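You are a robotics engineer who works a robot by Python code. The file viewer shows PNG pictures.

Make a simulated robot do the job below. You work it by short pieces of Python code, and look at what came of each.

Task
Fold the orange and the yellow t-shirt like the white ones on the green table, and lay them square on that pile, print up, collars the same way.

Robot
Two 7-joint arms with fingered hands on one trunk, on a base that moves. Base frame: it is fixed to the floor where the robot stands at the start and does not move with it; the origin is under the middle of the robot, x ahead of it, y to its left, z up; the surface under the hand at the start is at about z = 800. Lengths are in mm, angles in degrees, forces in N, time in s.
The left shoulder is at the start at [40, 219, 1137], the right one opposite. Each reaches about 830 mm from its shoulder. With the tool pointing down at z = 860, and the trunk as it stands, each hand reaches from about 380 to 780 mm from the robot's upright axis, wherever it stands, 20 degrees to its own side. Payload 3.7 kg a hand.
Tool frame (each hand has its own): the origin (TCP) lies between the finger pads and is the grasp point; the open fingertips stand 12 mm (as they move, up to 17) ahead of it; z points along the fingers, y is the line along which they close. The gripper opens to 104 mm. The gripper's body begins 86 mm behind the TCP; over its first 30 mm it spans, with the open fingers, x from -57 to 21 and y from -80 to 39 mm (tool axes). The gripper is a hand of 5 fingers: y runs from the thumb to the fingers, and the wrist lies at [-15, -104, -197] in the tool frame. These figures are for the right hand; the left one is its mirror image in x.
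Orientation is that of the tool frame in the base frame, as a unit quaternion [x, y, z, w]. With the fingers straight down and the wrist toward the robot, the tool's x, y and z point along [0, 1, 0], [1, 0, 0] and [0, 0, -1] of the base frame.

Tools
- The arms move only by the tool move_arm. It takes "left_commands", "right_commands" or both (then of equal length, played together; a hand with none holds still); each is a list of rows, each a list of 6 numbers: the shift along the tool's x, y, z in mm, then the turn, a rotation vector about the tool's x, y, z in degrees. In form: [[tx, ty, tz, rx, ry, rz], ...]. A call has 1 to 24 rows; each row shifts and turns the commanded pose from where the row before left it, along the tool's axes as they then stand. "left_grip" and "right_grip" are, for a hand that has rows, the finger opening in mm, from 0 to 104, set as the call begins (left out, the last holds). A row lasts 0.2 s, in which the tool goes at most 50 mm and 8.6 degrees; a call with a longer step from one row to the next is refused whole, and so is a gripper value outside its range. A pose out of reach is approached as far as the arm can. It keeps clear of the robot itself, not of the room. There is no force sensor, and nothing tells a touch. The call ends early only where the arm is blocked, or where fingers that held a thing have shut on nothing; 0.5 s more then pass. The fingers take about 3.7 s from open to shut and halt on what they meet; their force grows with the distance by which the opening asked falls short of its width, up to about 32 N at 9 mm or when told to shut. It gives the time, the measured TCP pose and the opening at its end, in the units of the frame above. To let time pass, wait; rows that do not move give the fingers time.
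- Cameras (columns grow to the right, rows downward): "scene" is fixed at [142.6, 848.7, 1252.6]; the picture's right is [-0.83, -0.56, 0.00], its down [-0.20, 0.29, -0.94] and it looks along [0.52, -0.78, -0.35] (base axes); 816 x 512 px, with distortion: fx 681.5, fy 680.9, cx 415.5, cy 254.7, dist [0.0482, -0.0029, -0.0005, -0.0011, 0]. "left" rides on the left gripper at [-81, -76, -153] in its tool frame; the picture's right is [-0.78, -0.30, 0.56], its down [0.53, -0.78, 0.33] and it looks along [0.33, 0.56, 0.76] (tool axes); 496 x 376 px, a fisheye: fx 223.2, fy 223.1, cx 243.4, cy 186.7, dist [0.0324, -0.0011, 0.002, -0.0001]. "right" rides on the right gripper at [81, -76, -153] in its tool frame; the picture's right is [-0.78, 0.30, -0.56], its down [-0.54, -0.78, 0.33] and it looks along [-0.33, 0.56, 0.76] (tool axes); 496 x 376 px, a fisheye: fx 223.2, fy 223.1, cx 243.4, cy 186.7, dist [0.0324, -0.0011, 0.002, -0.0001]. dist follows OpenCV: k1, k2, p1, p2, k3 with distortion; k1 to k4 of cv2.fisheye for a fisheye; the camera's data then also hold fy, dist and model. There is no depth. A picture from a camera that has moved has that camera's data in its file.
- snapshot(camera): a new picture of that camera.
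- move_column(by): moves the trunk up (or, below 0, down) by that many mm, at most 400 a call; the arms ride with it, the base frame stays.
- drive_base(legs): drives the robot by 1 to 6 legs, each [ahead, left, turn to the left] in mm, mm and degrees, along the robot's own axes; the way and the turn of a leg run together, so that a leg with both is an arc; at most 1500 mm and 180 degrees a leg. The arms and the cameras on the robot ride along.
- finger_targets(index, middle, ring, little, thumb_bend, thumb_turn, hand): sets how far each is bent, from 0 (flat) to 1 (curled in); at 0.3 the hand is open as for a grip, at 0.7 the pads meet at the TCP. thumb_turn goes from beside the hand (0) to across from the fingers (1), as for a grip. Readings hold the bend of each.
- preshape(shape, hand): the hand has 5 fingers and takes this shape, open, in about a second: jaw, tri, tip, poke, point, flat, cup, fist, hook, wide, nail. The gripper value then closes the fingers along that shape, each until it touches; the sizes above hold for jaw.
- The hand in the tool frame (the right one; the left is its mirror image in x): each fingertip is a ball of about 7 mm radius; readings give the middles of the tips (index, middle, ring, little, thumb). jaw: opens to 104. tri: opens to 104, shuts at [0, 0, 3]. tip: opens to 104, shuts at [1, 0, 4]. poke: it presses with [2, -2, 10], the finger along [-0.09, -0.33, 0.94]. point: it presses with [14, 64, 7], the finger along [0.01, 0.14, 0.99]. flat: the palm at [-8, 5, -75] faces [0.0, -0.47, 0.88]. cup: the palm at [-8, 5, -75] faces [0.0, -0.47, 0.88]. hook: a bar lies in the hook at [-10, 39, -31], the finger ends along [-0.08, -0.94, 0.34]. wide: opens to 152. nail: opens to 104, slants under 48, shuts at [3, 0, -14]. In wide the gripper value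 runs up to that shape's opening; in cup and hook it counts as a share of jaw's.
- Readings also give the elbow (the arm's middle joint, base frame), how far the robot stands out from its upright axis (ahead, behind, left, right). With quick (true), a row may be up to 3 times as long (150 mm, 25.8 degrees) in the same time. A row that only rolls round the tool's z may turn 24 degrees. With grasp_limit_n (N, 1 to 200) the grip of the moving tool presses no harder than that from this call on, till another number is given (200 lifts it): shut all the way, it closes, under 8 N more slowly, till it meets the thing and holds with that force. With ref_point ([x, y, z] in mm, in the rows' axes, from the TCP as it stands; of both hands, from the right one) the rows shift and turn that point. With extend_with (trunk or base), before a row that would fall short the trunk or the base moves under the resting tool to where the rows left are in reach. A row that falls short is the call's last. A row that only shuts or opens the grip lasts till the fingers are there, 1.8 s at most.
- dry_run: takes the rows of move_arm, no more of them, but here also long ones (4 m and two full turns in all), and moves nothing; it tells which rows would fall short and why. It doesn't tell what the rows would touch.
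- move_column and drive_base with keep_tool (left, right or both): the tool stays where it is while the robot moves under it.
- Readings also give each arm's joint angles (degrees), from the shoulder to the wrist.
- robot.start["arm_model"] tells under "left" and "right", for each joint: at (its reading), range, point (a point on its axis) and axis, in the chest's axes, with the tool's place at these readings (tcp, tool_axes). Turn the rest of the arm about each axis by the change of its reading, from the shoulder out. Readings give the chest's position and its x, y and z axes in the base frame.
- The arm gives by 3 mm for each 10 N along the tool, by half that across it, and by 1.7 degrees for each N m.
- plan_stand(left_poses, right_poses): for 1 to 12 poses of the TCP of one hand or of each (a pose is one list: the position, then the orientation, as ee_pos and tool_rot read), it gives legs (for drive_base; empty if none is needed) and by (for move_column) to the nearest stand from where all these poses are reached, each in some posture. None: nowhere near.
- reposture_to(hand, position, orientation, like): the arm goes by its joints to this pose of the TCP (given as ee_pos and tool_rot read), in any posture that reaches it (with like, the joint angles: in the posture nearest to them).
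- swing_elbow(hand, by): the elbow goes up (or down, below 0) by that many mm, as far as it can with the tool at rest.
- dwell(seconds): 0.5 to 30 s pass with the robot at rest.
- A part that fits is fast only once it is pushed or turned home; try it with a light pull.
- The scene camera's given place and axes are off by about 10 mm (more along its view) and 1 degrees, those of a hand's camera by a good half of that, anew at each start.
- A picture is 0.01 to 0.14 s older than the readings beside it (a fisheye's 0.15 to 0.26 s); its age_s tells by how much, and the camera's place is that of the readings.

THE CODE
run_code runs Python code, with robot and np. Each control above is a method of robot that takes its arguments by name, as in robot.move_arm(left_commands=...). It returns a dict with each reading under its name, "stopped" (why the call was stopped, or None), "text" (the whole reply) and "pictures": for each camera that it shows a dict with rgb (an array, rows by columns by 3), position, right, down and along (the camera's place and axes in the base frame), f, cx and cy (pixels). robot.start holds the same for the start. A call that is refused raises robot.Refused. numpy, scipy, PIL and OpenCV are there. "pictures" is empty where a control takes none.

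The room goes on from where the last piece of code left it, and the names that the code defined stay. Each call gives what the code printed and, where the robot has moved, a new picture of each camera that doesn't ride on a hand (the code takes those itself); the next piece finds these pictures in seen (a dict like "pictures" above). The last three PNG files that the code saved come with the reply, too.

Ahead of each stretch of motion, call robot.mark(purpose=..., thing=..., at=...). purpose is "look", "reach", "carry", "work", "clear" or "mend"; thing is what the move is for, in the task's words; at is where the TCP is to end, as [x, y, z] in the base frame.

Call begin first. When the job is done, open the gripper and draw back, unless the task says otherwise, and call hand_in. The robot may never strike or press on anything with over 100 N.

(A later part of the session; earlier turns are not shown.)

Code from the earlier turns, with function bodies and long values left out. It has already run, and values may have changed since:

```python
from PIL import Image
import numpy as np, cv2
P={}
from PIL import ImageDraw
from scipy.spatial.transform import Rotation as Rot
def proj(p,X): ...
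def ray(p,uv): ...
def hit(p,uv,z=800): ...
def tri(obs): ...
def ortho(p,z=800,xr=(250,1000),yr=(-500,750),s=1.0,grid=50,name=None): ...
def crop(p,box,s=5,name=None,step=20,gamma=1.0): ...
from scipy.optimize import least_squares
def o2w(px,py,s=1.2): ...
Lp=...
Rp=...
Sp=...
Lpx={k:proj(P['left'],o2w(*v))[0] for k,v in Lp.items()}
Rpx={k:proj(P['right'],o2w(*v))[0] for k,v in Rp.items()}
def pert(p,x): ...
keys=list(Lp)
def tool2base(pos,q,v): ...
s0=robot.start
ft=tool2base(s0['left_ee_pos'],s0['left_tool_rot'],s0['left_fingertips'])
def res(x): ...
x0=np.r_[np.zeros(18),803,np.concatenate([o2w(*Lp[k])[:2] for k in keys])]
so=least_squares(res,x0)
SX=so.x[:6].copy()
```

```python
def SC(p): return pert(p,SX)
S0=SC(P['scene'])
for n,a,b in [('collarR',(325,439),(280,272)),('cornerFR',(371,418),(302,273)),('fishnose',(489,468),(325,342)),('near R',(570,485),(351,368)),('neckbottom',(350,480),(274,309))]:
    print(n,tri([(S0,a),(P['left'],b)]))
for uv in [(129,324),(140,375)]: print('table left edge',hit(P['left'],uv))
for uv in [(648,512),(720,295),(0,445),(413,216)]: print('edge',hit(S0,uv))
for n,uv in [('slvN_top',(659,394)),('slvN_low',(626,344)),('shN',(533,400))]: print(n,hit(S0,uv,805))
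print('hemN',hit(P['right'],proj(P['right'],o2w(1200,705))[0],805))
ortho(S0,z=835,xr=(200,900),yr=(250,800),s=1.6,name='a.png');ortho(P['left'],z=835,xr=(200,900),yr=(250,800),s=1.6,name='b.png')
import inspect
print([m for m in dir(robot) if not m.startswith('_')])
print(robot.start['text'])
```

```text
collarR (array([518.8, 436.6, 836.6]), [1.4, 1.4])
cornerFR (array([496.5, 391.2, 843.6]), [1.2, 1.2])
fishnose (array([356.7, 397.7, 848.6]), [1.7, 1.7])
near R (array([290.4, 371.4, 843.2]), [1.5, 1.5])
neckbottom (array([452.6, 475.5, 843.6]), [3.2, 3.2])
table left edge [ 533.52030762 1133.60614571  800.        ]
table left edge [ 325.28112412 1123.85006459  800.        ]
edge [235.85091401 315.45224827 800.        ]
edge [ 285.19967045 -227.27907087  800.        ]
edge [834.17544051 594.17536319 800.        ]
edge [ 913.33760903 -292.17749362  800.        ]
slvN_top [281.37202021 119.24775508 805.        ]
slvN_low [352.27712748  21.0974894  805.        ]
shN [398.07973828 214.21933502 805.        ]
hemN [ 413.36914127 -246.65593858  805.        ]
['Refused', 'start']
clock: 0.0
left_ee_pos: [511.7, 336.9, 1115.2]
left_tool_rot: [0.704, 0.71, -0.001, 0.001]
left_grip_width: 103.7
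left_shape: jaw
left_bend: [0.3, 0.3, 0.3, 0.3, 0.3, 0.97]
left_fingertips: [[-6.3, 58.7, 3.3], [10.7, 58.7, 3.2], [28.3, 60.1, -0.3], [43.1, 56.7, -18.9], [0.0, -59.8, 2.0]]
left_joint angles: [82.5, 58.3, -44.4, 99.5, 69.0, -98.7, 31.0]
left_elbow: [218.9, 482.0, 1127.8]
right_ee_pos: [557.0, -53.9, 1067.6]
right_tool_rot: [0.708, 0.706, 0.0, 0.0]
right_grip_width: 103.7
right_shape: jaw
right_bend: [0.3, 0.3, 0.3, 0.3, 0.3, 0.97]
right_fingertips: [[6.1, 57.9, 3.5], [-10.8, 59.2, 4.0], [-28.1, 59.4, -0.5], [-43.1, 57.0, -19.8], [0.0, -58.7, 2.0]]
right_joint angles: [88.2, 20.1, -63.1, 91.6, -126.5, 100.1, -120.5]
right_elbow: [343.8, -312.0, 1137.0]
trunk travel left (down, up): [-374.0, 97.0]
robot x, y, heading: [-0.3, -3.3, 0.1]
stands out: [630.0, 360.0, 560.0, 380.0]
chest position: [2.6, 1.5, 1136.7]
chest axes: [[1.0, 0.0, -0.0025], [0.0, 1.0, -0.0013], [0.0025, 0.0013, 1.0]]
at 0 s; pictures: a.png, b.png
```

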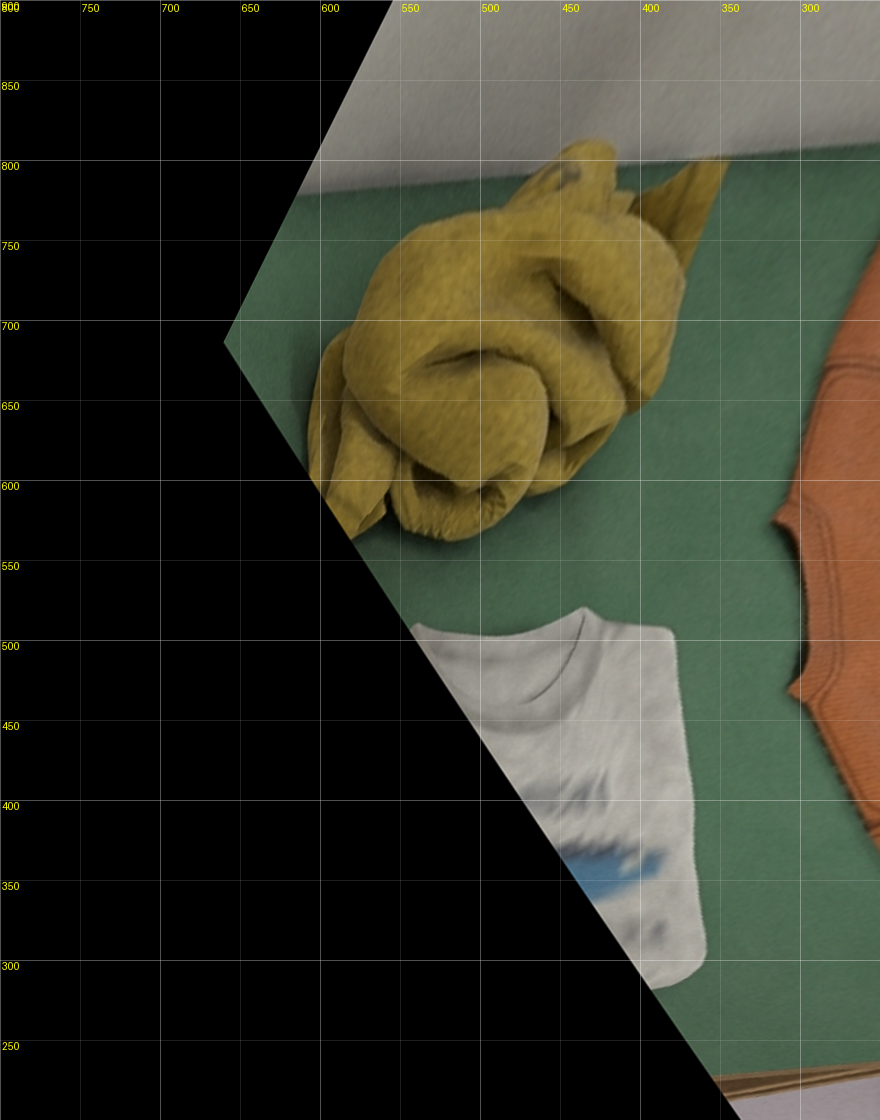

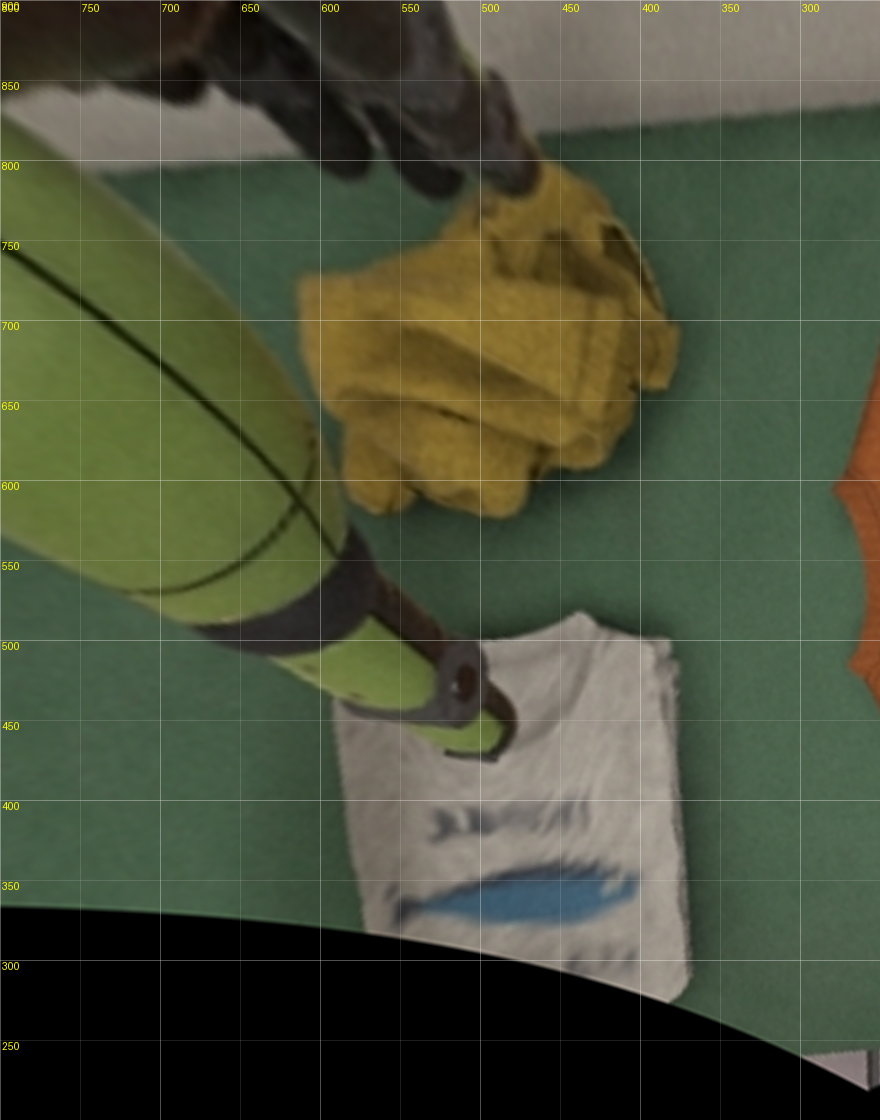

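```python
TH=np.radians(5.1);EA=np.array([np.cos(TH),np.sin(TH),0]);EB=np.array([-np.sin(TH),np.cos(TH),0]);EZ=np.array([0,0,1.])
def W(a,b,z): return a*EA+b*EB+z*EZ
def AB(X): X=np.asarray(X,float);return np.stack([X@EA,X@EB,X[...,2]],-1).round(1)
for uv in [(816,512),(703,405),(700,512),(816,400)]: print(uv,AB(hit(S0,uv,0)))
for uv in [(432,360),(425,370),(445,350)]: print(uv,[AB(hit(P['left'],uv,z)) for z in (0,250,800)])
crop(P['left'],(390,310,496,376),12,'a.png',step=0,gamma=.7)
crop(P['scene'],(630,270,816,512),5,'b.png',gamma=.8)
AM=robot.start['arm_model']
def fk(h,q,full=False):
    m=AM[h];R=np.eye(3);t=np.zeros(3);pts=[]
    for i in range(7):
        p=np.array(m['point'][i]);pts.append(R@p+t)
        Ri=Rot.from_rotvec(np.array(m['axis'][i])/np.linalg.norm(m['axis'][i])*np.radians(q[i]-m['at'][i])).as_matrix()
        t=R@(p-Ri@p)+t;R=R@Ri
    X=R@np.array(m['tcp'])+t;T=R@np.array(m['tool_axes']).T
    return (X,T,np.array(pts)) if full else (X,T)
for h in ['left','right']:
    X,T,pts=fk(h,AM[h]['at'],True);print(h,X,np.linalg.norm(pts[3]-pts[1]),np.linalg.norm(pts[5]-pts[3]),T.T@(pts[5]-X))
def Rdown(yaw=0,pitch=0,roll=0):
    # yaw about z from the table's a axis; pitch>0: fingers lean ahead (tool +y); roll>0: fingers lean to the left
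    R0=np.array([[0,1,0],[1,0,0],[0,0,-1.]]).T
    return Rot.from_euler('z',np.degrees(TH)+yaw,degrees=True)*Rot.from_euler('x',roll,degrees=True)*Rot.from_euler('y',-pitch,degrees=True)*Rot.from_matrix(R0)
print(Rdown(0,30).apply([0,0,1]),Rdown(0,0,30).apply([0,0,1]))
def pose(X,R): return list(map(float,X))+list(map(float,R.as_quat()))
print(robot.plan_stand(left_poses=[pose(W(810,65,815),Rdown()),pose(W(535,65,830),Rdown(0,40))],right_poses=[pose(W(725,-255,815),Rdown()),pose(W(615,-255,830),Rdown(0,40))]))
print(robot.plan_stand(left_poses=[pose(W(333,65,815),Rdown()),pose(W(610,65,830),Rdown(0,0))],right_poses=[pose(W(418,-255,815),Rdown()),pose(W(530,-255,830),Rdown(0,0))]))
```

```text
(816, 512) [   1.  -882.6    0. ]
(703, 405) [  313.4 -1249.6     0. ]
(700, 512) [ 253.1 -736.6    0. ]
(816, 400) [    4.9 -1458.1    -0. ]
(432, 360) [array([-120.5,  209.8,   -0. ]), array([ -6.7, 210.8, 250. ]), array([243.8, 213.1, 800. ])]
(425, 370) [array([-152. ,  262.5,    0. ]), array([-31.9, 253.1, 250. ]), array([232.2, 232.5, 800. ])]
(445, 350) [array([-110.5,  130.6,    0. ]), array([  1.4, 147.3, 250. ]), array([247.5, 183.9, 800. ])]
left [506.  333.9 -17.6] 317.7504051925033 293.45290933981215 [  15.04051 -104.48073 -197.17435]
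right [551.7 -56.7 -66.1] 317.8571219903685 293.4236868420816 [ -15.00587 -104.38588 -197.20436]
[ 0.49802053  0.04444715 -0.8660254 ] [-0.04444715  0.49802053 -0.8660254 ]
{'stopped': None, 'text': 'legs: [[225.0, 0.0, 0.0]]\nby: 0.0', 'legs': [[225.0, 0.0, 0.0]], 'by': 0.0, 'pictures': {}}
{'stopped': None, 'text': 'legs: []\nby: 0.0', 'legs': [], 'by': 0.0, 'pictures': {}}
at 0 s; pictures: scene, a.png, b.png
```

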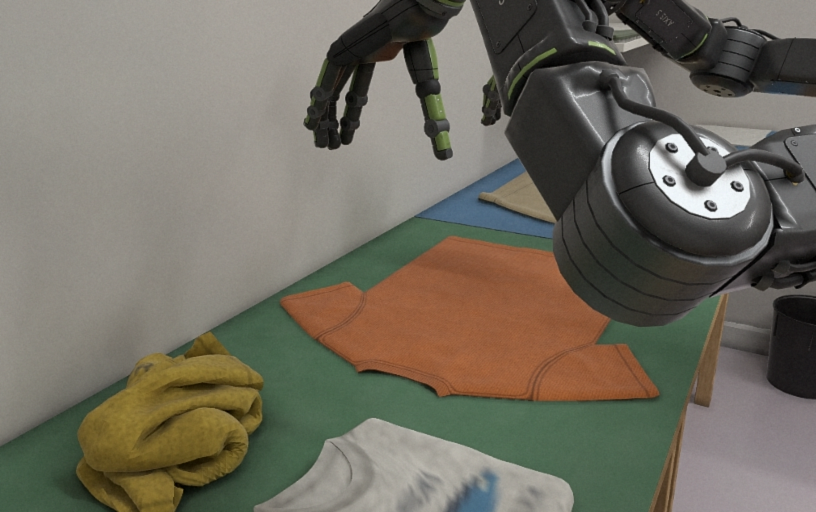

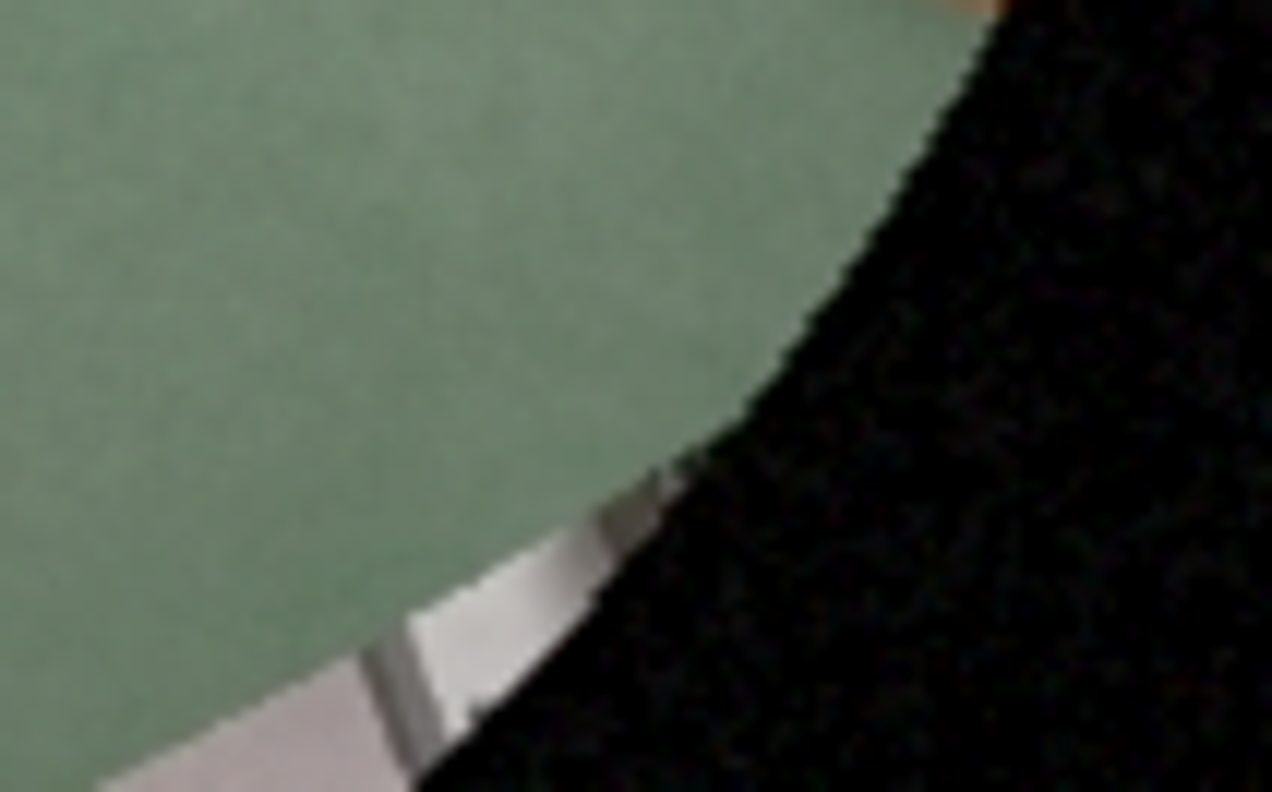

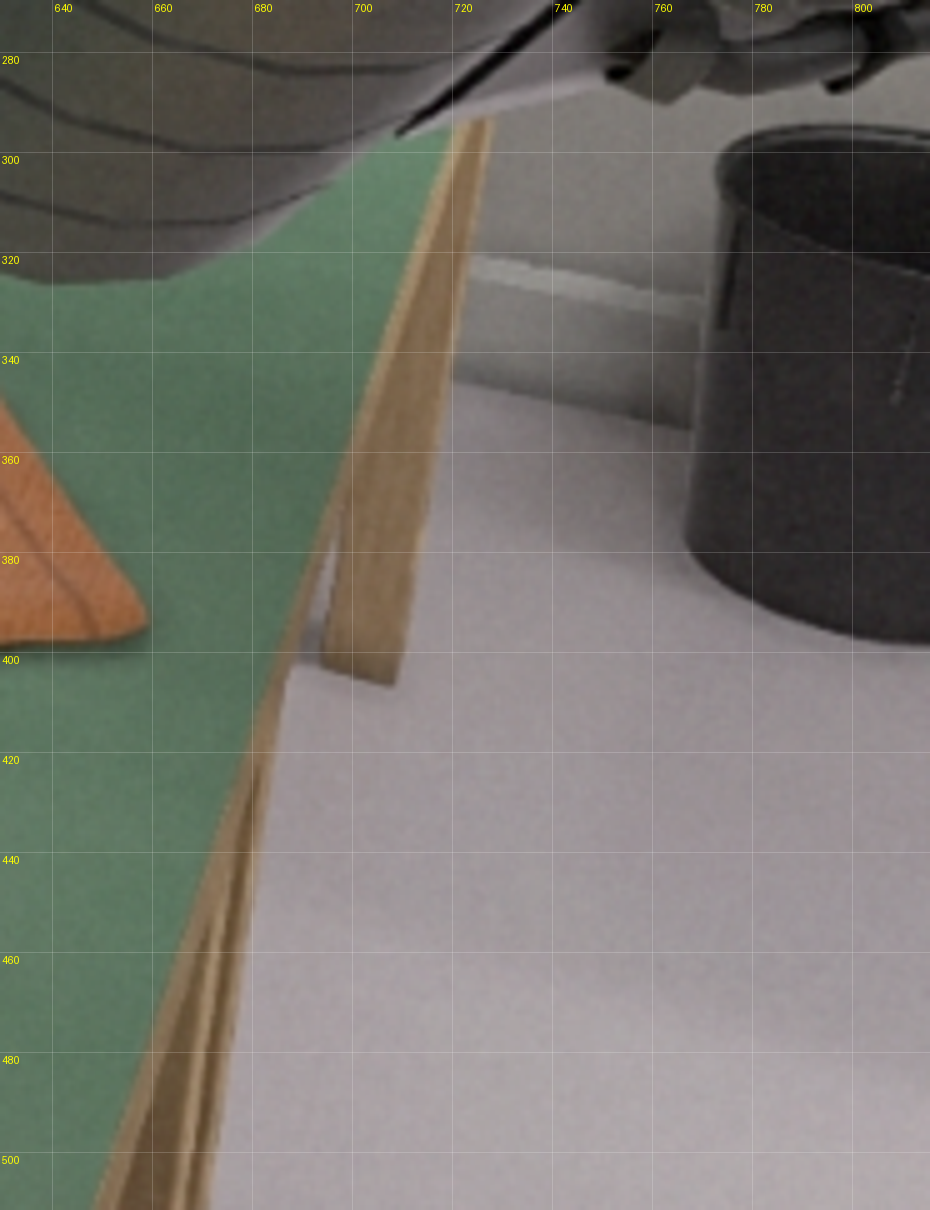

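```python
from scipy.interpolate import PchipInterpolator
from scipy.spatial.transform import Slerp
ST={'r':robot.start}
CMD={}
def sync(h=None):
    r=ST['r']
    for k in ([h] if h else ['left','right']): CMD[k]=(np.array(r[k+'_ee_pos'],float),Rot.from_quat(r[k+'_tool_rot']))
sync()
def path(h,wps,n,ts=None,ease=True,start=None):
    X0,R0=start or CMD[h]
    Xs=np.array([X0]+[w[0] for w in wps]);Rs=[R0]+[w[1] for w in wps]
    if ts is None:
        d=[max(np.linalg.norm(Xs[i+1]-Xs[i]),np.degrees((Rs[i].inv()*Rs[i+1]).magnitude())*5.8,1e-3) for i in range(len(wps))]
        ts=np.r_[0,np.cumsum(d)];ts/=ts[-1]
    else: ts=np.r_[0,ts]
    f=PchipInterpolator(ts,Xs);sl=Slerp(ts,Rot.concatenate(Rs))
    w=np.ones(n)
    if ease and n>=4:
        w[0]=.5;w[-1]=.4
        if n>=7: w[1]=.85;w[-2]=.75
    u=np.clip(np.cumsum(w)/w.sum(),0,1)
    return [(f(t),sl(t)) for t in u]
def rows(h,ps,start=None):
    X,R=start or CMD[h];out=[]
    for X1,R1 in ps:
        out.append([float(v) for v in np.r_[R.inv().apply(X1-X),np.degrees((R.inv()*R1).as_rotvec())]]);X,R=X1,R1
    return out
def show(r=None):
    r=r or ST['r']
    print('t',r.get('clock'),'stopped:',r.get('stopped'),'base',r['robot x, y, heading'],'chest',r['chest position'],'out',r['stands out'])
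    for h in['left','right']:
        X=np.array(r[h+'_ee_pos']);R=Rot.from_quat(r[h+'_tool_rot'])
        print(h,AB(X),'err',AB(X-CMD[h][0]),'rot err',np.degrees((R*CMD[h][1].inv()).as_rotvec()).round(1),'w',r[h+'_grip_width'],'q',r[h+'_joint angles'],'elb',AB(r[h+'_elbow']))
def tips(h):
    r=ST['r'];print(h,'tool',r[h+'_fingertips'],'bend',r[h+'_bend']);print('   ab',AB(tool2base(r[h+'_ee_pos'],r[h+'_tool_rot'],r[h+'_fingertips'])).tolist())
def play(L=None,R=None,lg=None,rg=None,dry=False,**kw):
    a={}
    if L: a['left_commands']=rows('left',L)
    if R: a['right_commands']=rows('right',R)
    for k,v in a.items():
        v=np.array(v);m=np.linalg.norm(v[:,:3],axis=1).max();t=np.linalg.norm(v[:,3:],axis=1).max()
        if dry or m>50 or t>8.6: print(k,len(v),'max step',round(m,1),round(t,1))
    if dry: print(robot.dry_run(**a)['text']);return
    if lg is not None:a['left_grip']=lg
    if rg is not None:a['right_grip']=rg
    r=robot.move_arm(**a,**kw);ST['r']=r;ST['pics']=r.get('pictures')
    if L:CMD['left']=L[-1]
    if R:CMD['right']=R[-1]
    show(r)
    if r['stopped']: print(r['text'])
    return r
def mark(p,t,X): robot.mark(purpose=p,thing=t,at=[float(round(v,1)) for v in X])
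def snap(c):
    p=robot.snapshot(camera=c)['pictures'][c]
    if c=='scene':p=SC(p)
    P[c]=p;return p
def orth(p,z=803,ar=(230,920),br=(-400,700),s=1.2,grid=50,name=None):
    As=np.arange(ar[1],ar[0],-1/s);Bs=np.arange(br[1],br[0],-1/s)
    B,A=np.meshgrid(Bs,As)
    uv,ok=proj(p,A[...,None]*EA+B[...,None]*EB+z*EZ);uv[~ok]=-10
    I=Image.fromarray(cv2.remap(np.ascontiguousarray(p['rgb']),uv[...,0].astype('f4'),uv[...,1].astype('f4'),cv2.INTER_CUBIC));D=ImageDraw.Draw(I,'RGBA')
    if grid:
        for x in range(int(np.ceil(ar[0]/grid))*grid,int(ar[1])+1,grid):
            v=(ar[1]-x)*s;D.line([0,v,I.width,v],fill=(255,255,255,80 if x%100==0 else 35));D.text((2,v),str(x),fill=(255,255,0,255))
        for y in range(int(np.ceil(br[0]/grid))*grid,int(br[1])+1,grid):
            u=(br[1]-y)*s;D.line([u,0,u,I.height],fill=(255,255,255,80 if y%100==0 else 35));D.text((u+2,2),str(y),fill=(255,255,0,255))
    if name:I.save(name)
    return I
def hands(name='h.png',s=1.6,gamma=.85):
    ims=[Image.fromarray((255*(snap(c)['rgb']/255.)**gamma).astype('u1')) for c in['left','right']]
    I=Image.new('RGB',(992,376));I.paste(ims[0],(0,0));I.paste(ims[1],(496,0));I.resize((int(992*s),int(376*s)),Image.LANCZOS).save(name)
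D0=Rdown()
L=[(W(325,100,870),D0),(W(325,100,815),D0),(W(471,100,940),D0),(W(600,100,840),Rdown(0,-15))]
R=[(W(419,-255,870),D0),(W(419,-255,815),D0),(W(471,-255,850),D0),(W(505,-255,835),Rdown(0,-15))]
play(L,R,dry=True)
orth(S0,name='a.png',z=805)
```

```text
left_commands 4 max step 377.2 15.0
right_commands 4 max step 281.5 15.0
left hand would fall short: row 1, 2 (row 1: joint 4 at its end (1 is at the shoulder); short by 111.0 mm and 1.0 degrees; another posture of the arm reaches the last pose; with extend_with the robot looks for a place from which the rows are in reach)
left fingertips at the last pose, as now bent (base frame): [[644.0, 151.0, 823.0], [643.0, 168.0, 822.0], [643.0, 185.0, 826.0], [644.0, 200.0, 845.0], [531.0, 147.0, 854.0]]
right fingertips at the last pose, as now bent (base frame): [[579.0, -199.0, 818.0], [581.0, -216.0, 817.0], [584.0, -233.0, 821.0], [588.0, -248.0, 839.0], [467.0, -215.0, 849.0]]
at 0 s; pictures: scene, a.png
```

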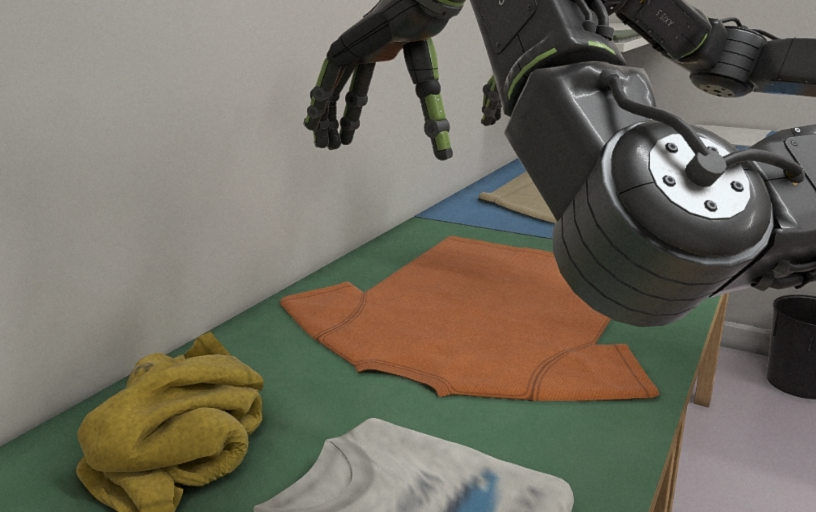

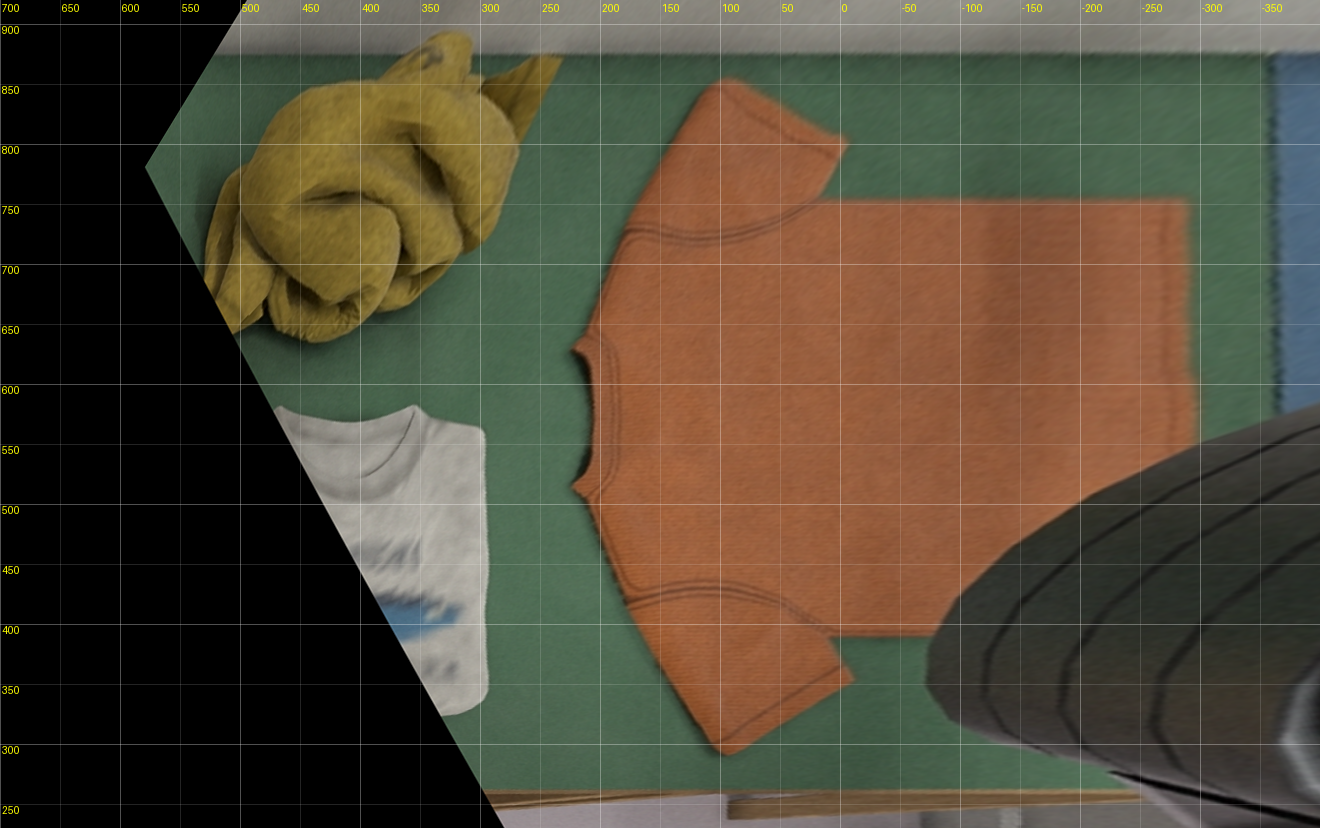

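```python
for yaw,roll in [(-30,0),(-45,0),(-60,0),(-75,0),(-90,0)]:
    D=Rdown(yaw)
    L=[(W(400,170,960),D),(W(325,80,860),D),(W(325,80,815),D),(W(471,80,950),D),(W(610,80,840),D)]
    print(yaw,robot.dry_run(left_commands=rows('left',L))['text'].split('left fingertips')[0])
for yaw in [0,45,90]:
    D=Rdown(yaw)
    R=[(W(410,-250,870),D),(W(410,-250,815),D),(W(471,-250,870),D),(W(530,-250,835),D)]
    print(yaw,robot.dry_run(right_commands=rows('right',R))['text'].split('right fingertips')[0])
def ikall(h,X,R,base=(0,0,0),cz=1136.7,n=40,seed=0):
    # all postures; base=(x,y,heading)
    Rb=Rot.from_euler('z',base[2],degrees=True);Xc=Rb.inv().apply(X-np.array([base[0],base[1],0]))-np.array([2.6,1.5,cz]);Tc=(Rb.inv()*R).as_matrix()
    rg=np.array(AM[h]['range']);rs=np.random.RandomState(seed);out=[]
    def f(q):
        x,T=fk(h,q);return np.r_[x-Xc,Rot.from_matrix(T@Tc.T).as_rotvec()*200]
    for i in range(n):
        s=least_squares(f,rs.uniform(rg[:,0],rg[:,1]),bounds=(rg[:,0],rg[:,1]),max_nfev=40)
        if s.cost<1: out.append(s.x)
    return out
for q in sorted(ikall('left',W(325,100,815),D0,n=14),key=lambda q:q[1]): print(q.round(0),fk('left',q,True)[2][3].round(0))
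```

```text
-30 left hand would fall short: row 2, 3 (row 2: joint 4 at its end (1 is at the shoulder); short by 87.0 mm and 0.0 degrees; another posture of the arm reaches the last pose; with extend_with the robot looks for a place from which the rows are in reach)

-45 left hand would fall short: row 2 (row 2: joint 4 at its end (1 is at the shoulder); short by 29.0 mm and 0.0 degrees; another posture of the arm reaches the last pose; with extend_with the robot looks for a place from which the rows are in reach)

-60 every row is in reach

-75 every row is in reach

-90 every row is in reach

0 every row is in reach

45 right hand would fall short: row 1, 3, 4 (row 1: joint 7 at its end (1 is at the shoulder); short by 21.0 mm and 4.0 degrees; another posture of the arm reaches the last pose; with extend_with the robot looks for a place from which the rows are in reach)

90 right hand would fall short: row 1, 2, 3, 4 (row 1: joint 7 at its end (1 is at the shoulder); short by 139.0 mm and 47.0 degrees; another posture of the arm reaches the last pose; with extend_with the robot looks for a place from which the rows are in reach)

[-13.  -5. -22. 144. -23. -97.  12.] [ -14.  183. -311.]
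[ -11.   -0.  -24.  144.  159.   99. -162.] [  -3.  209. -314.]
[  -9.    4.  -26.  144.  161.  101. -158.] [   7.  232. -315.]
[   3.   22.  -39.  144.   -8. -107.   46.] [  70.  328. -295.]
[  29.   40.  -66.  144.    8. -107.   77.] [ 169.  409. -216.]
[  76.   41. -113.  144.   24.  -96.  114.] [281. 410. -66.]
[  50.   44.  -87.  144. -164.  103.  -85.] [ 224.  424. -152.]
[  51.   44.  -87.  144. -164.  103.  -85.] [ 225.  424. -150.]
[  56.   44.  -93.  144. -162.  101.  -81.] [ 237.  426. -133.]
at 0 s; pictures: scene
```

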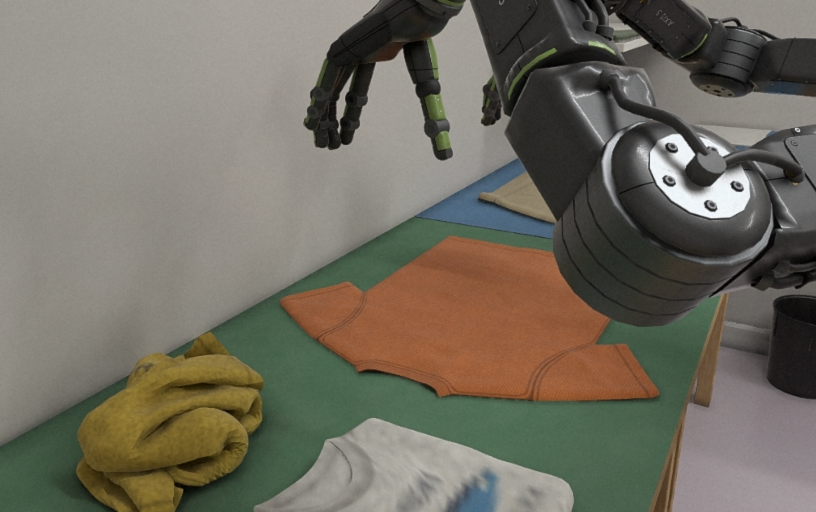

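```python
def ik(h,X,R,q0,base=(0,0,0),cz=1136.7,wreg=0.02):
    Rb=Rot.from_euler('z',base[2],degrees=True);Xc=Rb.inv().apply(X-np.array([base[0],base[1],0]))-np.array([2.6,1.5,cz]);Tc=(Rb.inv()*R).as_matrix()
    rg=np.array(AM[h]['range']);mid=rg.mean(1);half=(rg[:,1]-rg[:,0])/2
    def f(q):
        x,T=fk(h,q);return np.r_[x-Xc,Rot.from_matrix(T@Tc.T).as_rotvec()*200,wreg*(q-q0)*.3,1.0*((q-mid)/half)**6]
    s=least_squares(f,np.clip(q0,rg[:,0]+.1,rg[:,1]-.1),bounds=(rg[:,0],rg[:,1]),max_nfev=60)
    el=Rb.apply(fk(h,s.x,True)[2][3]+np.array([2.6,1.5,cz]))+np.array([base[0],base[1],0])
    return s.x,np.linalg.norm(s.fun[:6]),el
def chk(h,ps,base=(0,0,0),cz=1136.7,q0=None):
    q=np.array(q0 if q0 is not None else ST['r'][h+'_joint angles'],float)
    for X,R in ps:
        q,e,el=ik(h,X,R,q,base,cz);print(h,AB(X),q.round(0),'err',round(e,1),'elbow',AB(el).round(0))
    return q
qn=[70,35,-60,100,45,-95,55]
for base,cz in [((0,0,0),1227),((-50,0,5),1227)]:
    print(base,cz)
    chk('left',[(W(320,95,850),D0),(W(320,95,815),D0),(W(400,95,910),D0),(W(471,95,940),Rdown(0,-15)),(W(605,95,835),Rdown(0,-30))],base,cz)
    chk('right',[(W(412,-260,850),D0),(W(412,-260,815),D0),(W(471,-260,850),Rdown(0,-20)),(W(515,-260,835),Rdown(0,-40))],base,cz,qn)
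```

```text
(0, 0, 0) 1227
left [320.  95. 850.] [ 32.  43. -79. 137.   2. -97.  86.] err 0.0 elbow [ 210.  402. 1021.]
left [320.  95. 815.] [ 27.  42. -79. 132.  -3. -92.  86.] err 0.0 elbow [ 194.  403. 1010.]
left [400.  95. 910.] [ 56.  44. -82. 132.  25. -93.  88.] err 0.0 elbow [ 279.  403. 1097.]
left [471.  95. 940.] [ 73.  41. -82. 110.  56. -85.  74.] err 0.0 elbow [ 318.  385. 1158.]
left [605.  95. 835.] [ 69.  13. -78.  39.  68. -73.  32.] err 0.0 elbow [ 358.  240. 1122.]
right [ 412. -260.  850.] [ 41.  59. -69. 119.  26. -62.  63.] err 0.0 elbow [ 119. -494. 1097.]
right [ 412. -260.  815.] [ 38.  57. -71. 115.  21. -58.  64.] err 0.0 elbow [ 118. -487. 1082.]
right [ 471. -260.  850.] [ 55.  44. -68.  92.  54. -74.  41.] err 0.0 elbow [ 203. -445. 1094.]
right [ 515. -260.  835.] [ 66.  23. -74.  49.  70. -83.  19.] err 0.0 elbow [ 285. -353. 1110.]
(-50, 0, 5) 1227
left [320.  95. 850.] [ 41.  37. -79. 127.  11. -91.  81.] err 0.0 elbow [ 168.  399. 1032.]
left [320.  95. 815.] [ 39.  37. -83. 122.   7. -85.  84.] err 0.0 elbow [ 162.  398. 1026.]
left [400.  95. 910.] [ 60.  36. -81. 118.  29. -86.  80.] err 0.0 elbow [ 225.  395. 1099.]
left [471.  95. 940.] [ 73.  29. -80.  92.  56. -82.  63.] err 0.0 elbow [ 267.  360. 1150.]
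left [605.  95. 835.] [ 73.  -6. -76.   8.  70. -63.  16.] err 30.2 elbow [ 291.  169. 1142.]
right [ 412. -260.  850.] [ 42.  61. -67. 113.  29. -59.  62.] err 0.0 elbow [ 109. -483. 1106.]
right [ 412. -260.  815.] [ 39.  59. -68. 109.  25. -55.  63.] err 0.0 elbow [ 109. -476. 1091.]
right [ 471. -260.  850.] [ 55.  45. -66.  84.  56. -72.  37.] err 0.0 elbow [ 190. -426. 1099.]
right [ 515. -260.  835.] [ 68.  18. -68.  28.  67. -82.   8.] err 0.0 elbow [ 277. -297. 1119.]
at 0 s; pictures: none, as the robot has not moved
```

```python
def upd(r,resync=True):
    ST['r']=r
    if resync: sync()
    show(r)
    if r['stopped']: print(r['text'])
X=W(420,-260,930)
mark('reach','orange t-shirt, near hem corner',X)
upd(robot.move_column(by=90))
try:
    upd(robot.reposture_to(hand='right',position=[float(v) for v in X],orientation=[float(v) for v in D0.as_quat()],like=[55,55,-68,120,40,-75,60]))
except robot.Refused as e: print('refused',e)
hands('h.png')
orth(P['left'],z=843,ar=(230,920),br=(200,900),s=1.3,name='a.png')
```

```text
t 1.6 stopped: None base [-0.3, -3.3, 0.1] chest [3.8, 1.5, 1226.8] out [630.0, 290.0, 560.0, 380.0]
left [ 539.5  290.4 1203.9] err [0. 0. 0.] rot err [0. 0. 0.] w 103.7 q [82.0, 58.4, -43.9, 99.8, 69.0, -98.9, 31.1] elb [ 261.   460.5 1217. ]
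right [ 549.9 -103.4 1156.6] err [0. 0. 0.] rot err [0. 0. 0.] w 103.7 q [88.1, 20.2, -63.0, 91.9, -126.5, 100.3, -120.4] elb [ 314.9 -341.2 1225.9]
t 6.1 stopped: None base [-0.3, -3.3, 0.1] chest [2.5, 0.0, 1226.4] out [590.0, 290.0, 560.0, 560.0]
left [ 539.4  289.6 1204.9] err [0. 0. 0.] rot err [0. 0. 0.] w 103.7 q [82.1, 58.2, -43.9, 99.4, 68.9, -98.9, 30.9] elb [ 260.9  459.7 1217. ]
right [ 421.1 -259.6  928.8] err [0. 0. 0.] rot err [0. 0. 0.] w 103.9 q [49.3, 61.4, -64.0, 125.7, 37.6, -70.9, 59.4] elb [ 128.8 -502.4 1124.9]
at 6 s; pictures: scene, h.png, a.png
```

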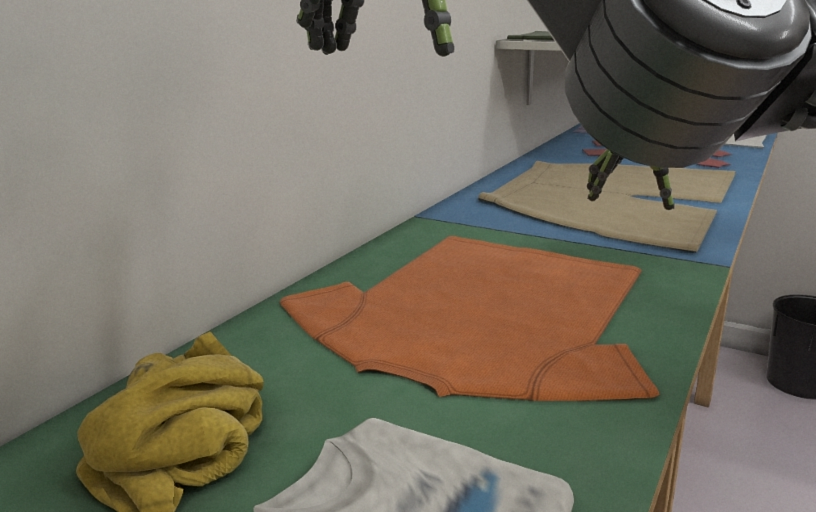

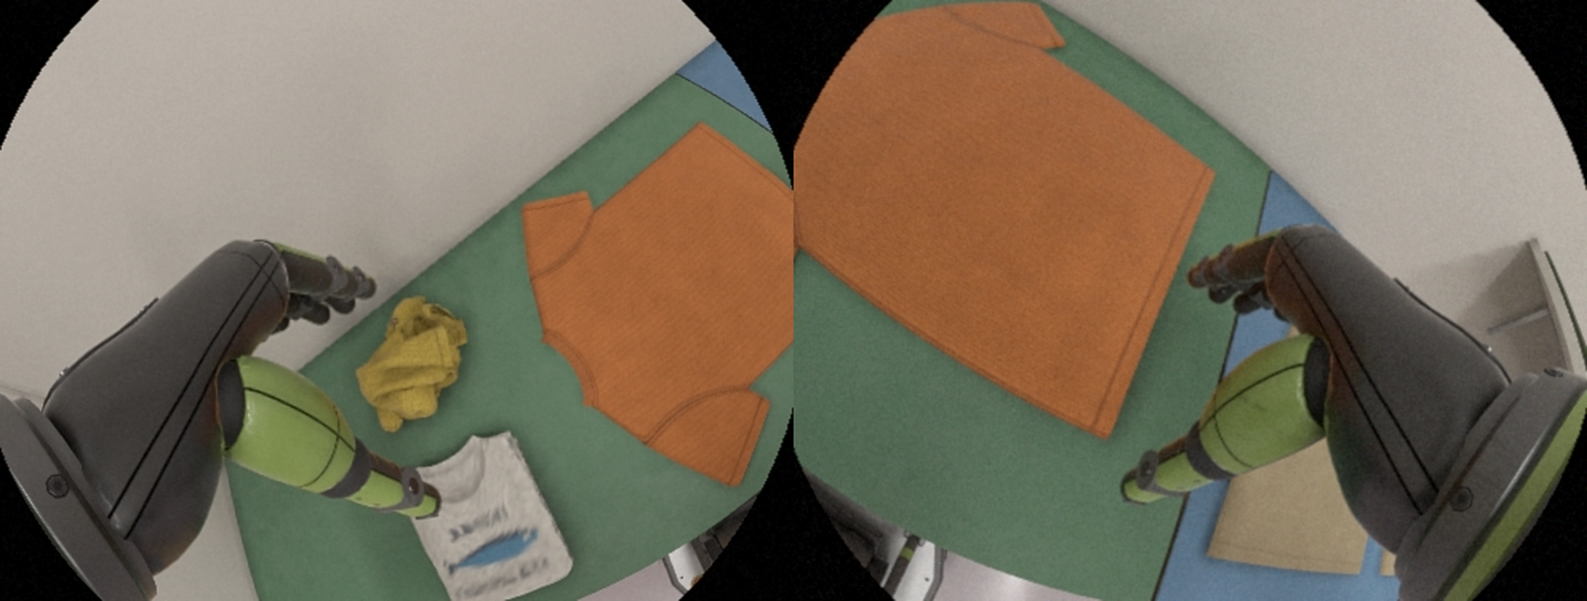

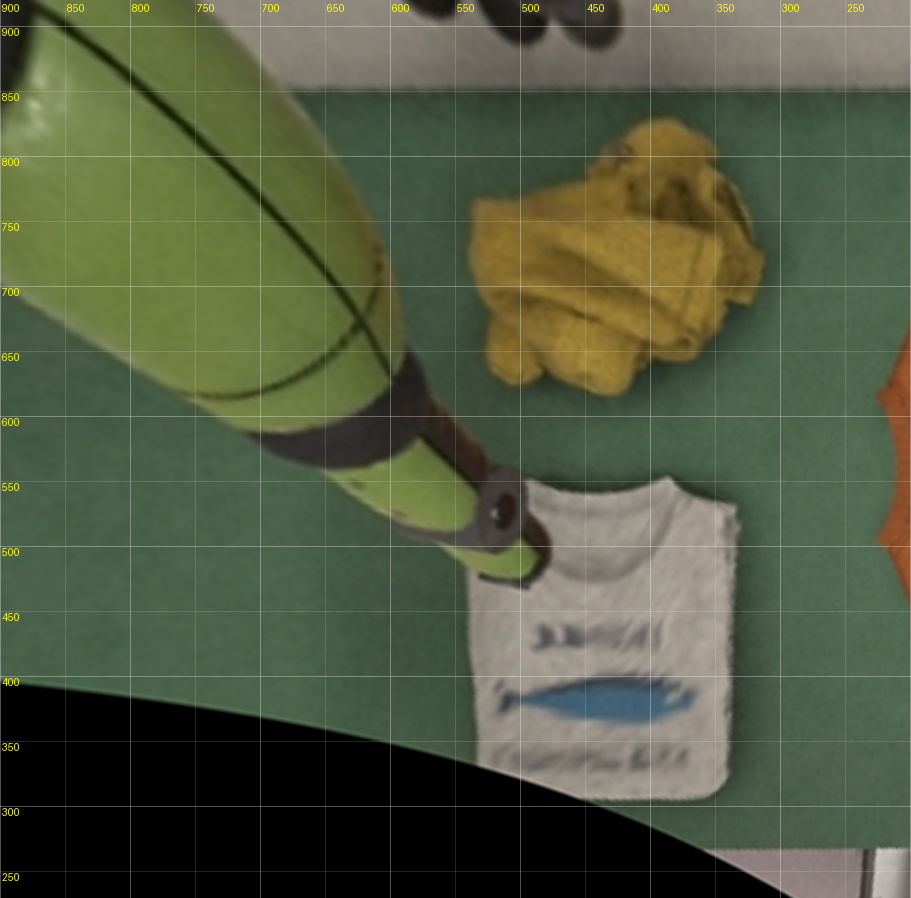

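```python
PH={'l1':P['left'],'r1':P['right']}
print(AB(hit(P['right'],((1110-794)/1.6,437/1.6),804)))
L=path('left',[(W(400,160,990),D0),(W(322,95,850),D0)],14)
R=path('right',[(W(412,-258,845),D0)],14)
play(L,R,dry=True)
mark('reach','orange t-shirt, near sleeve and hem corner',L[-1][0])
play(L,R,lg=28,rg=28)
tips('left');tips('right')
hands('h.png')
orth(P['left'],z=804,ar=(250,500),br=(-50,250),s=3,name='a.png')
orth(P['right'],z=804,ar=(300,550),br=(-380,-80),s=3,name='b.png')
```

```text
[ 390.9 -282.1  804. ]
left_commands 14 max step 36.9 0.6
right_commands 14 max step 6.7 0.0
every row is in reach
left fingertips at the last pose, as now bent (base frame): [[370.0, 122.0, 848.0], [369.0, 139.0, 847.0], [369.0, 156.0, 851.0], [364.0, 171.0, 870.0], [253.0, 118.0, 849.0]]
right fingertips at the last pose, as now bent (base frame): [[490.0, -210.0, 843.0], [492.0, -227.0, 842.0], [494.0, -244.0, 846.0], [493.0, -259.0, 865.0], [374.0, -227.0, 844.0]]
t 10.1 stopped: None base [-0.3, -3.3, 0.1] chest [1.7, -0.4, 1226.8] out [500.0, 290.0, 480.0, 550.0]
left [321.3  95.2 851.5] err [-0.7  0.2  1.5] rot err [ 0.2 -0.1 -0.3] w 27.5 q [35.0, 43.0, -81.9, 137.7, 3.1, -97.9, 88.0] elb [ 219.6  403.4 1028. ]
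right [ 410.8 -258.8  846.3] err [-1.2 -0.8  1.3] rot err [-0.2  0.3  0.2] w 26.8 q [40.5, 58.9, -69.2, 119.4, 25.1, -62.3, 63.3] elb [ 118.6 -493.5 1095.1]
left tool [[-5.8, 20.7, 3.4], [10.8, 20.4, 3.7], [27.0, 21.3, -0.5], [42.8, 24.1, -12.3], [-0.3, -22.1, 3.8]] bend [0.59, 0.59, 0.59, 0.59, 0.6, 1.0]
   ab [[342.0, 89.3, 848.1], [341.8, 105.9, 847.9], [342.8, 122.1, 852.1], [345.7, 137.8, 864.0], [299.2, 95.1, 847.7]]
right tool [[6.4, 20.7, 4.1], [-11.2, 20.8, 4.0], [-27.3, 22.0, -0.5], [-42.9, 24.0, -12.2], [0.3, -22.3, 3.3]] bend [0.59, 0.59, 0.59, 0.59, 0.59, 1.0]
   ab [[431.5, -252.4, 842.1], [431.6, -270.0, 842.2], [432.9, -286.1, 846.7], [435.0, -301.6, 858.5], [388.5, -258.6, 843.1]]
at 10 s; pictures: scene, h.png, a.png, b.png
```

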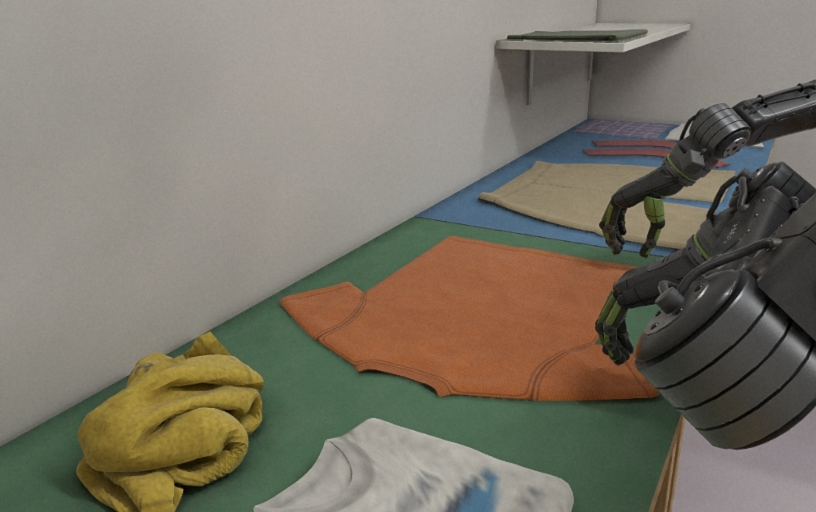

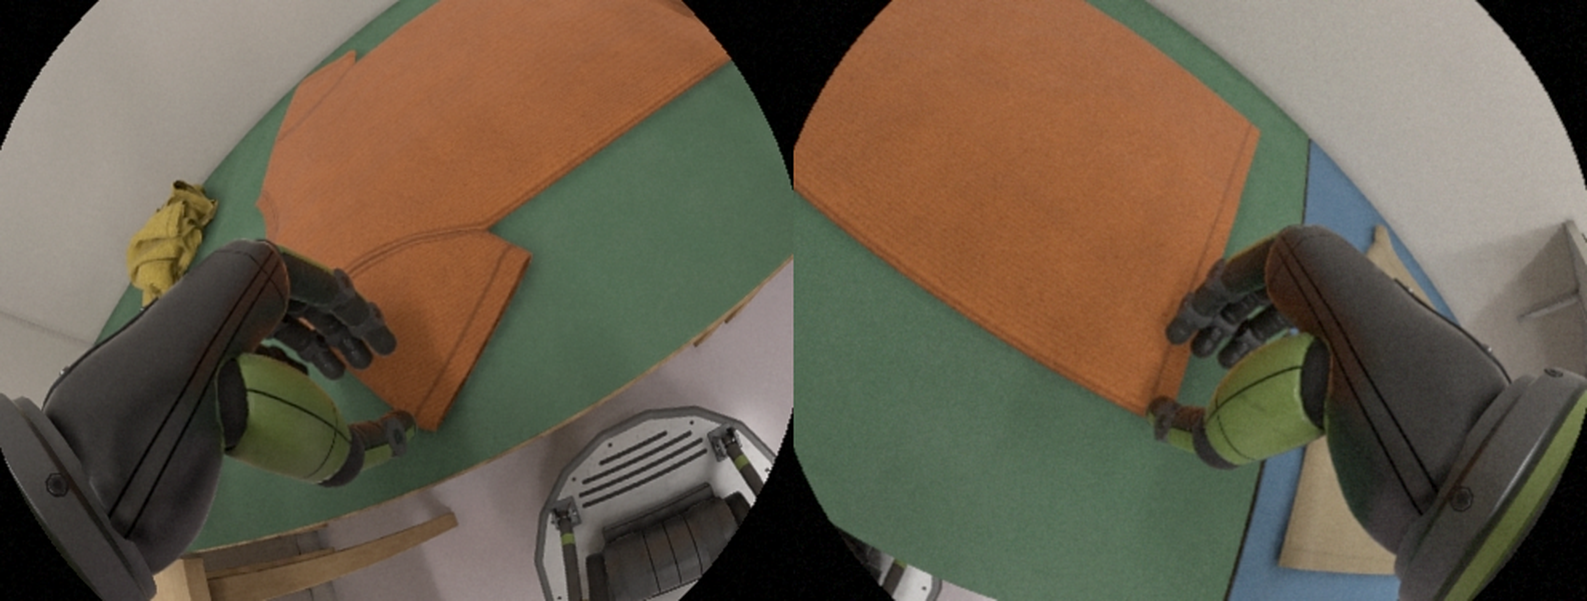

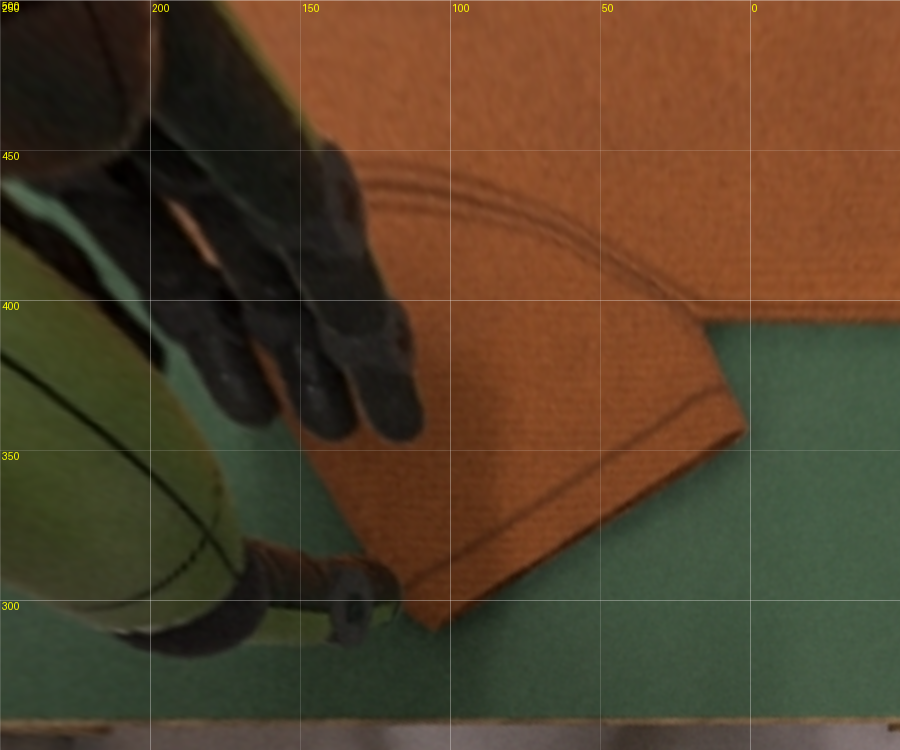

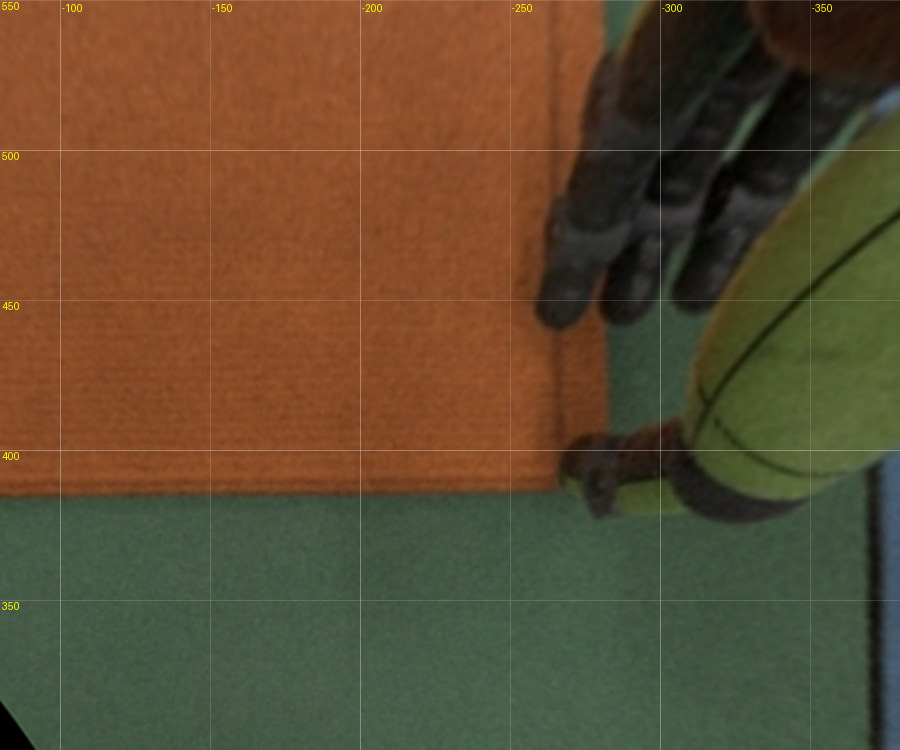

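```python
pl=P['left']
print('leg foot',AB(hit(pl,(455/1.6,520/1.6),0)),'leg top',AB(hit(pl,(205/1.6,585/1.6),740)))
for uv in [(535,550),(555,475),(600,430),(680,405),(760,425)]: print('base rim',[AB(hit(pl,(uv[0]/1.6,uv[1]/1.6),z))[:2] for z in (150,250)])
PH['l2']=P['left'];PH['r2']=P['right']
L=path('left',[(W(324,101,822),D0),(W(324,101,812),D0)],6,ts=[.7,1])
R=path('right',[(W(416,-260,822),D0),(W(416,-260,812),D0)],6,ts=[.7,1])
play(L,R)
tips('left');tips('right')
hands('h.png')
```

```text
leg foot [195.4 517.7   0. ] leg top [210.5 561.  740. ]
base rim [array([ 65.9, 281.1]), array([ 86.8, 249.8])]
base rim [array([211.9, 170.9]), array([215.7, 152.5])]
base rim [array([255.7,  37. ]), array([254.4,  34.3])]
base rim [array([ 209.9, -143.4]), array([ 213.9, -125. ])]
base rim [array([  70.1, -279. ]), array([  90.5, -244.7])]
t 11.9 stopped: None base [-0.3, -3.3, 0.1] chest [1.6, -0.4, 1227.3] out [500.0, 290.0, 490.0, 550.0]
left [323.6 100.7 814.1] err [-0.4 -0.3  2.1] rot err [ 0.3 -0.1  0.2] w 27.7 q [32.7, 44.0, -84.7, 132.0, -1.0, -91.3, 90.2] elb [ 209.1  408.  1025.1]
right [ 414.8 -260.9  813.6] err [-1.2 -0.9  1.6] rot err [-0.2  0.3  0.2] w 26.8 q [37.6, 56.8, -70.0, 114.4, 21.4, -58.2, 63.7] elb [ 118.2 -486.3 1081.8]
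left tool [[-5.8, 20.7, 3.4], [10.8, 20.4, 3.7], [27.0, 21.3, -0.5], [42.8, 24.1, -12.3], [-0.3, -22.1, 3.8]] bend [0.6, 0.59, 0.59, 0.59, 0.6, 1.0]
   ab [[344.4, 95.0, 810.7], [344.0, 111.6, 810.5], [344.9, 127.8, 814.8], [347.6, 143.5, 826.7], [301.5, 100.4, 810.2]]
right tool [[6.4, 20.7, 4.1], [-11.2, 20.8, 4.0], [-27.3, 22.0, -0.5], [-42.9, 24.0, -12.2], [0.3, -22.3, 3.3]] bend [0.59, 0.59, 0.59, 0.59, 0.59, 1.0]
   ab [[435.5, -254.5, 809.4], [435.7, -272.1, 809.5], [436.9, -288.1, 814.0], [439.0, -303.7, 825.8], [392.5, -260.7, 810.4]]
at 12 s; pictures: scene, h.png
```

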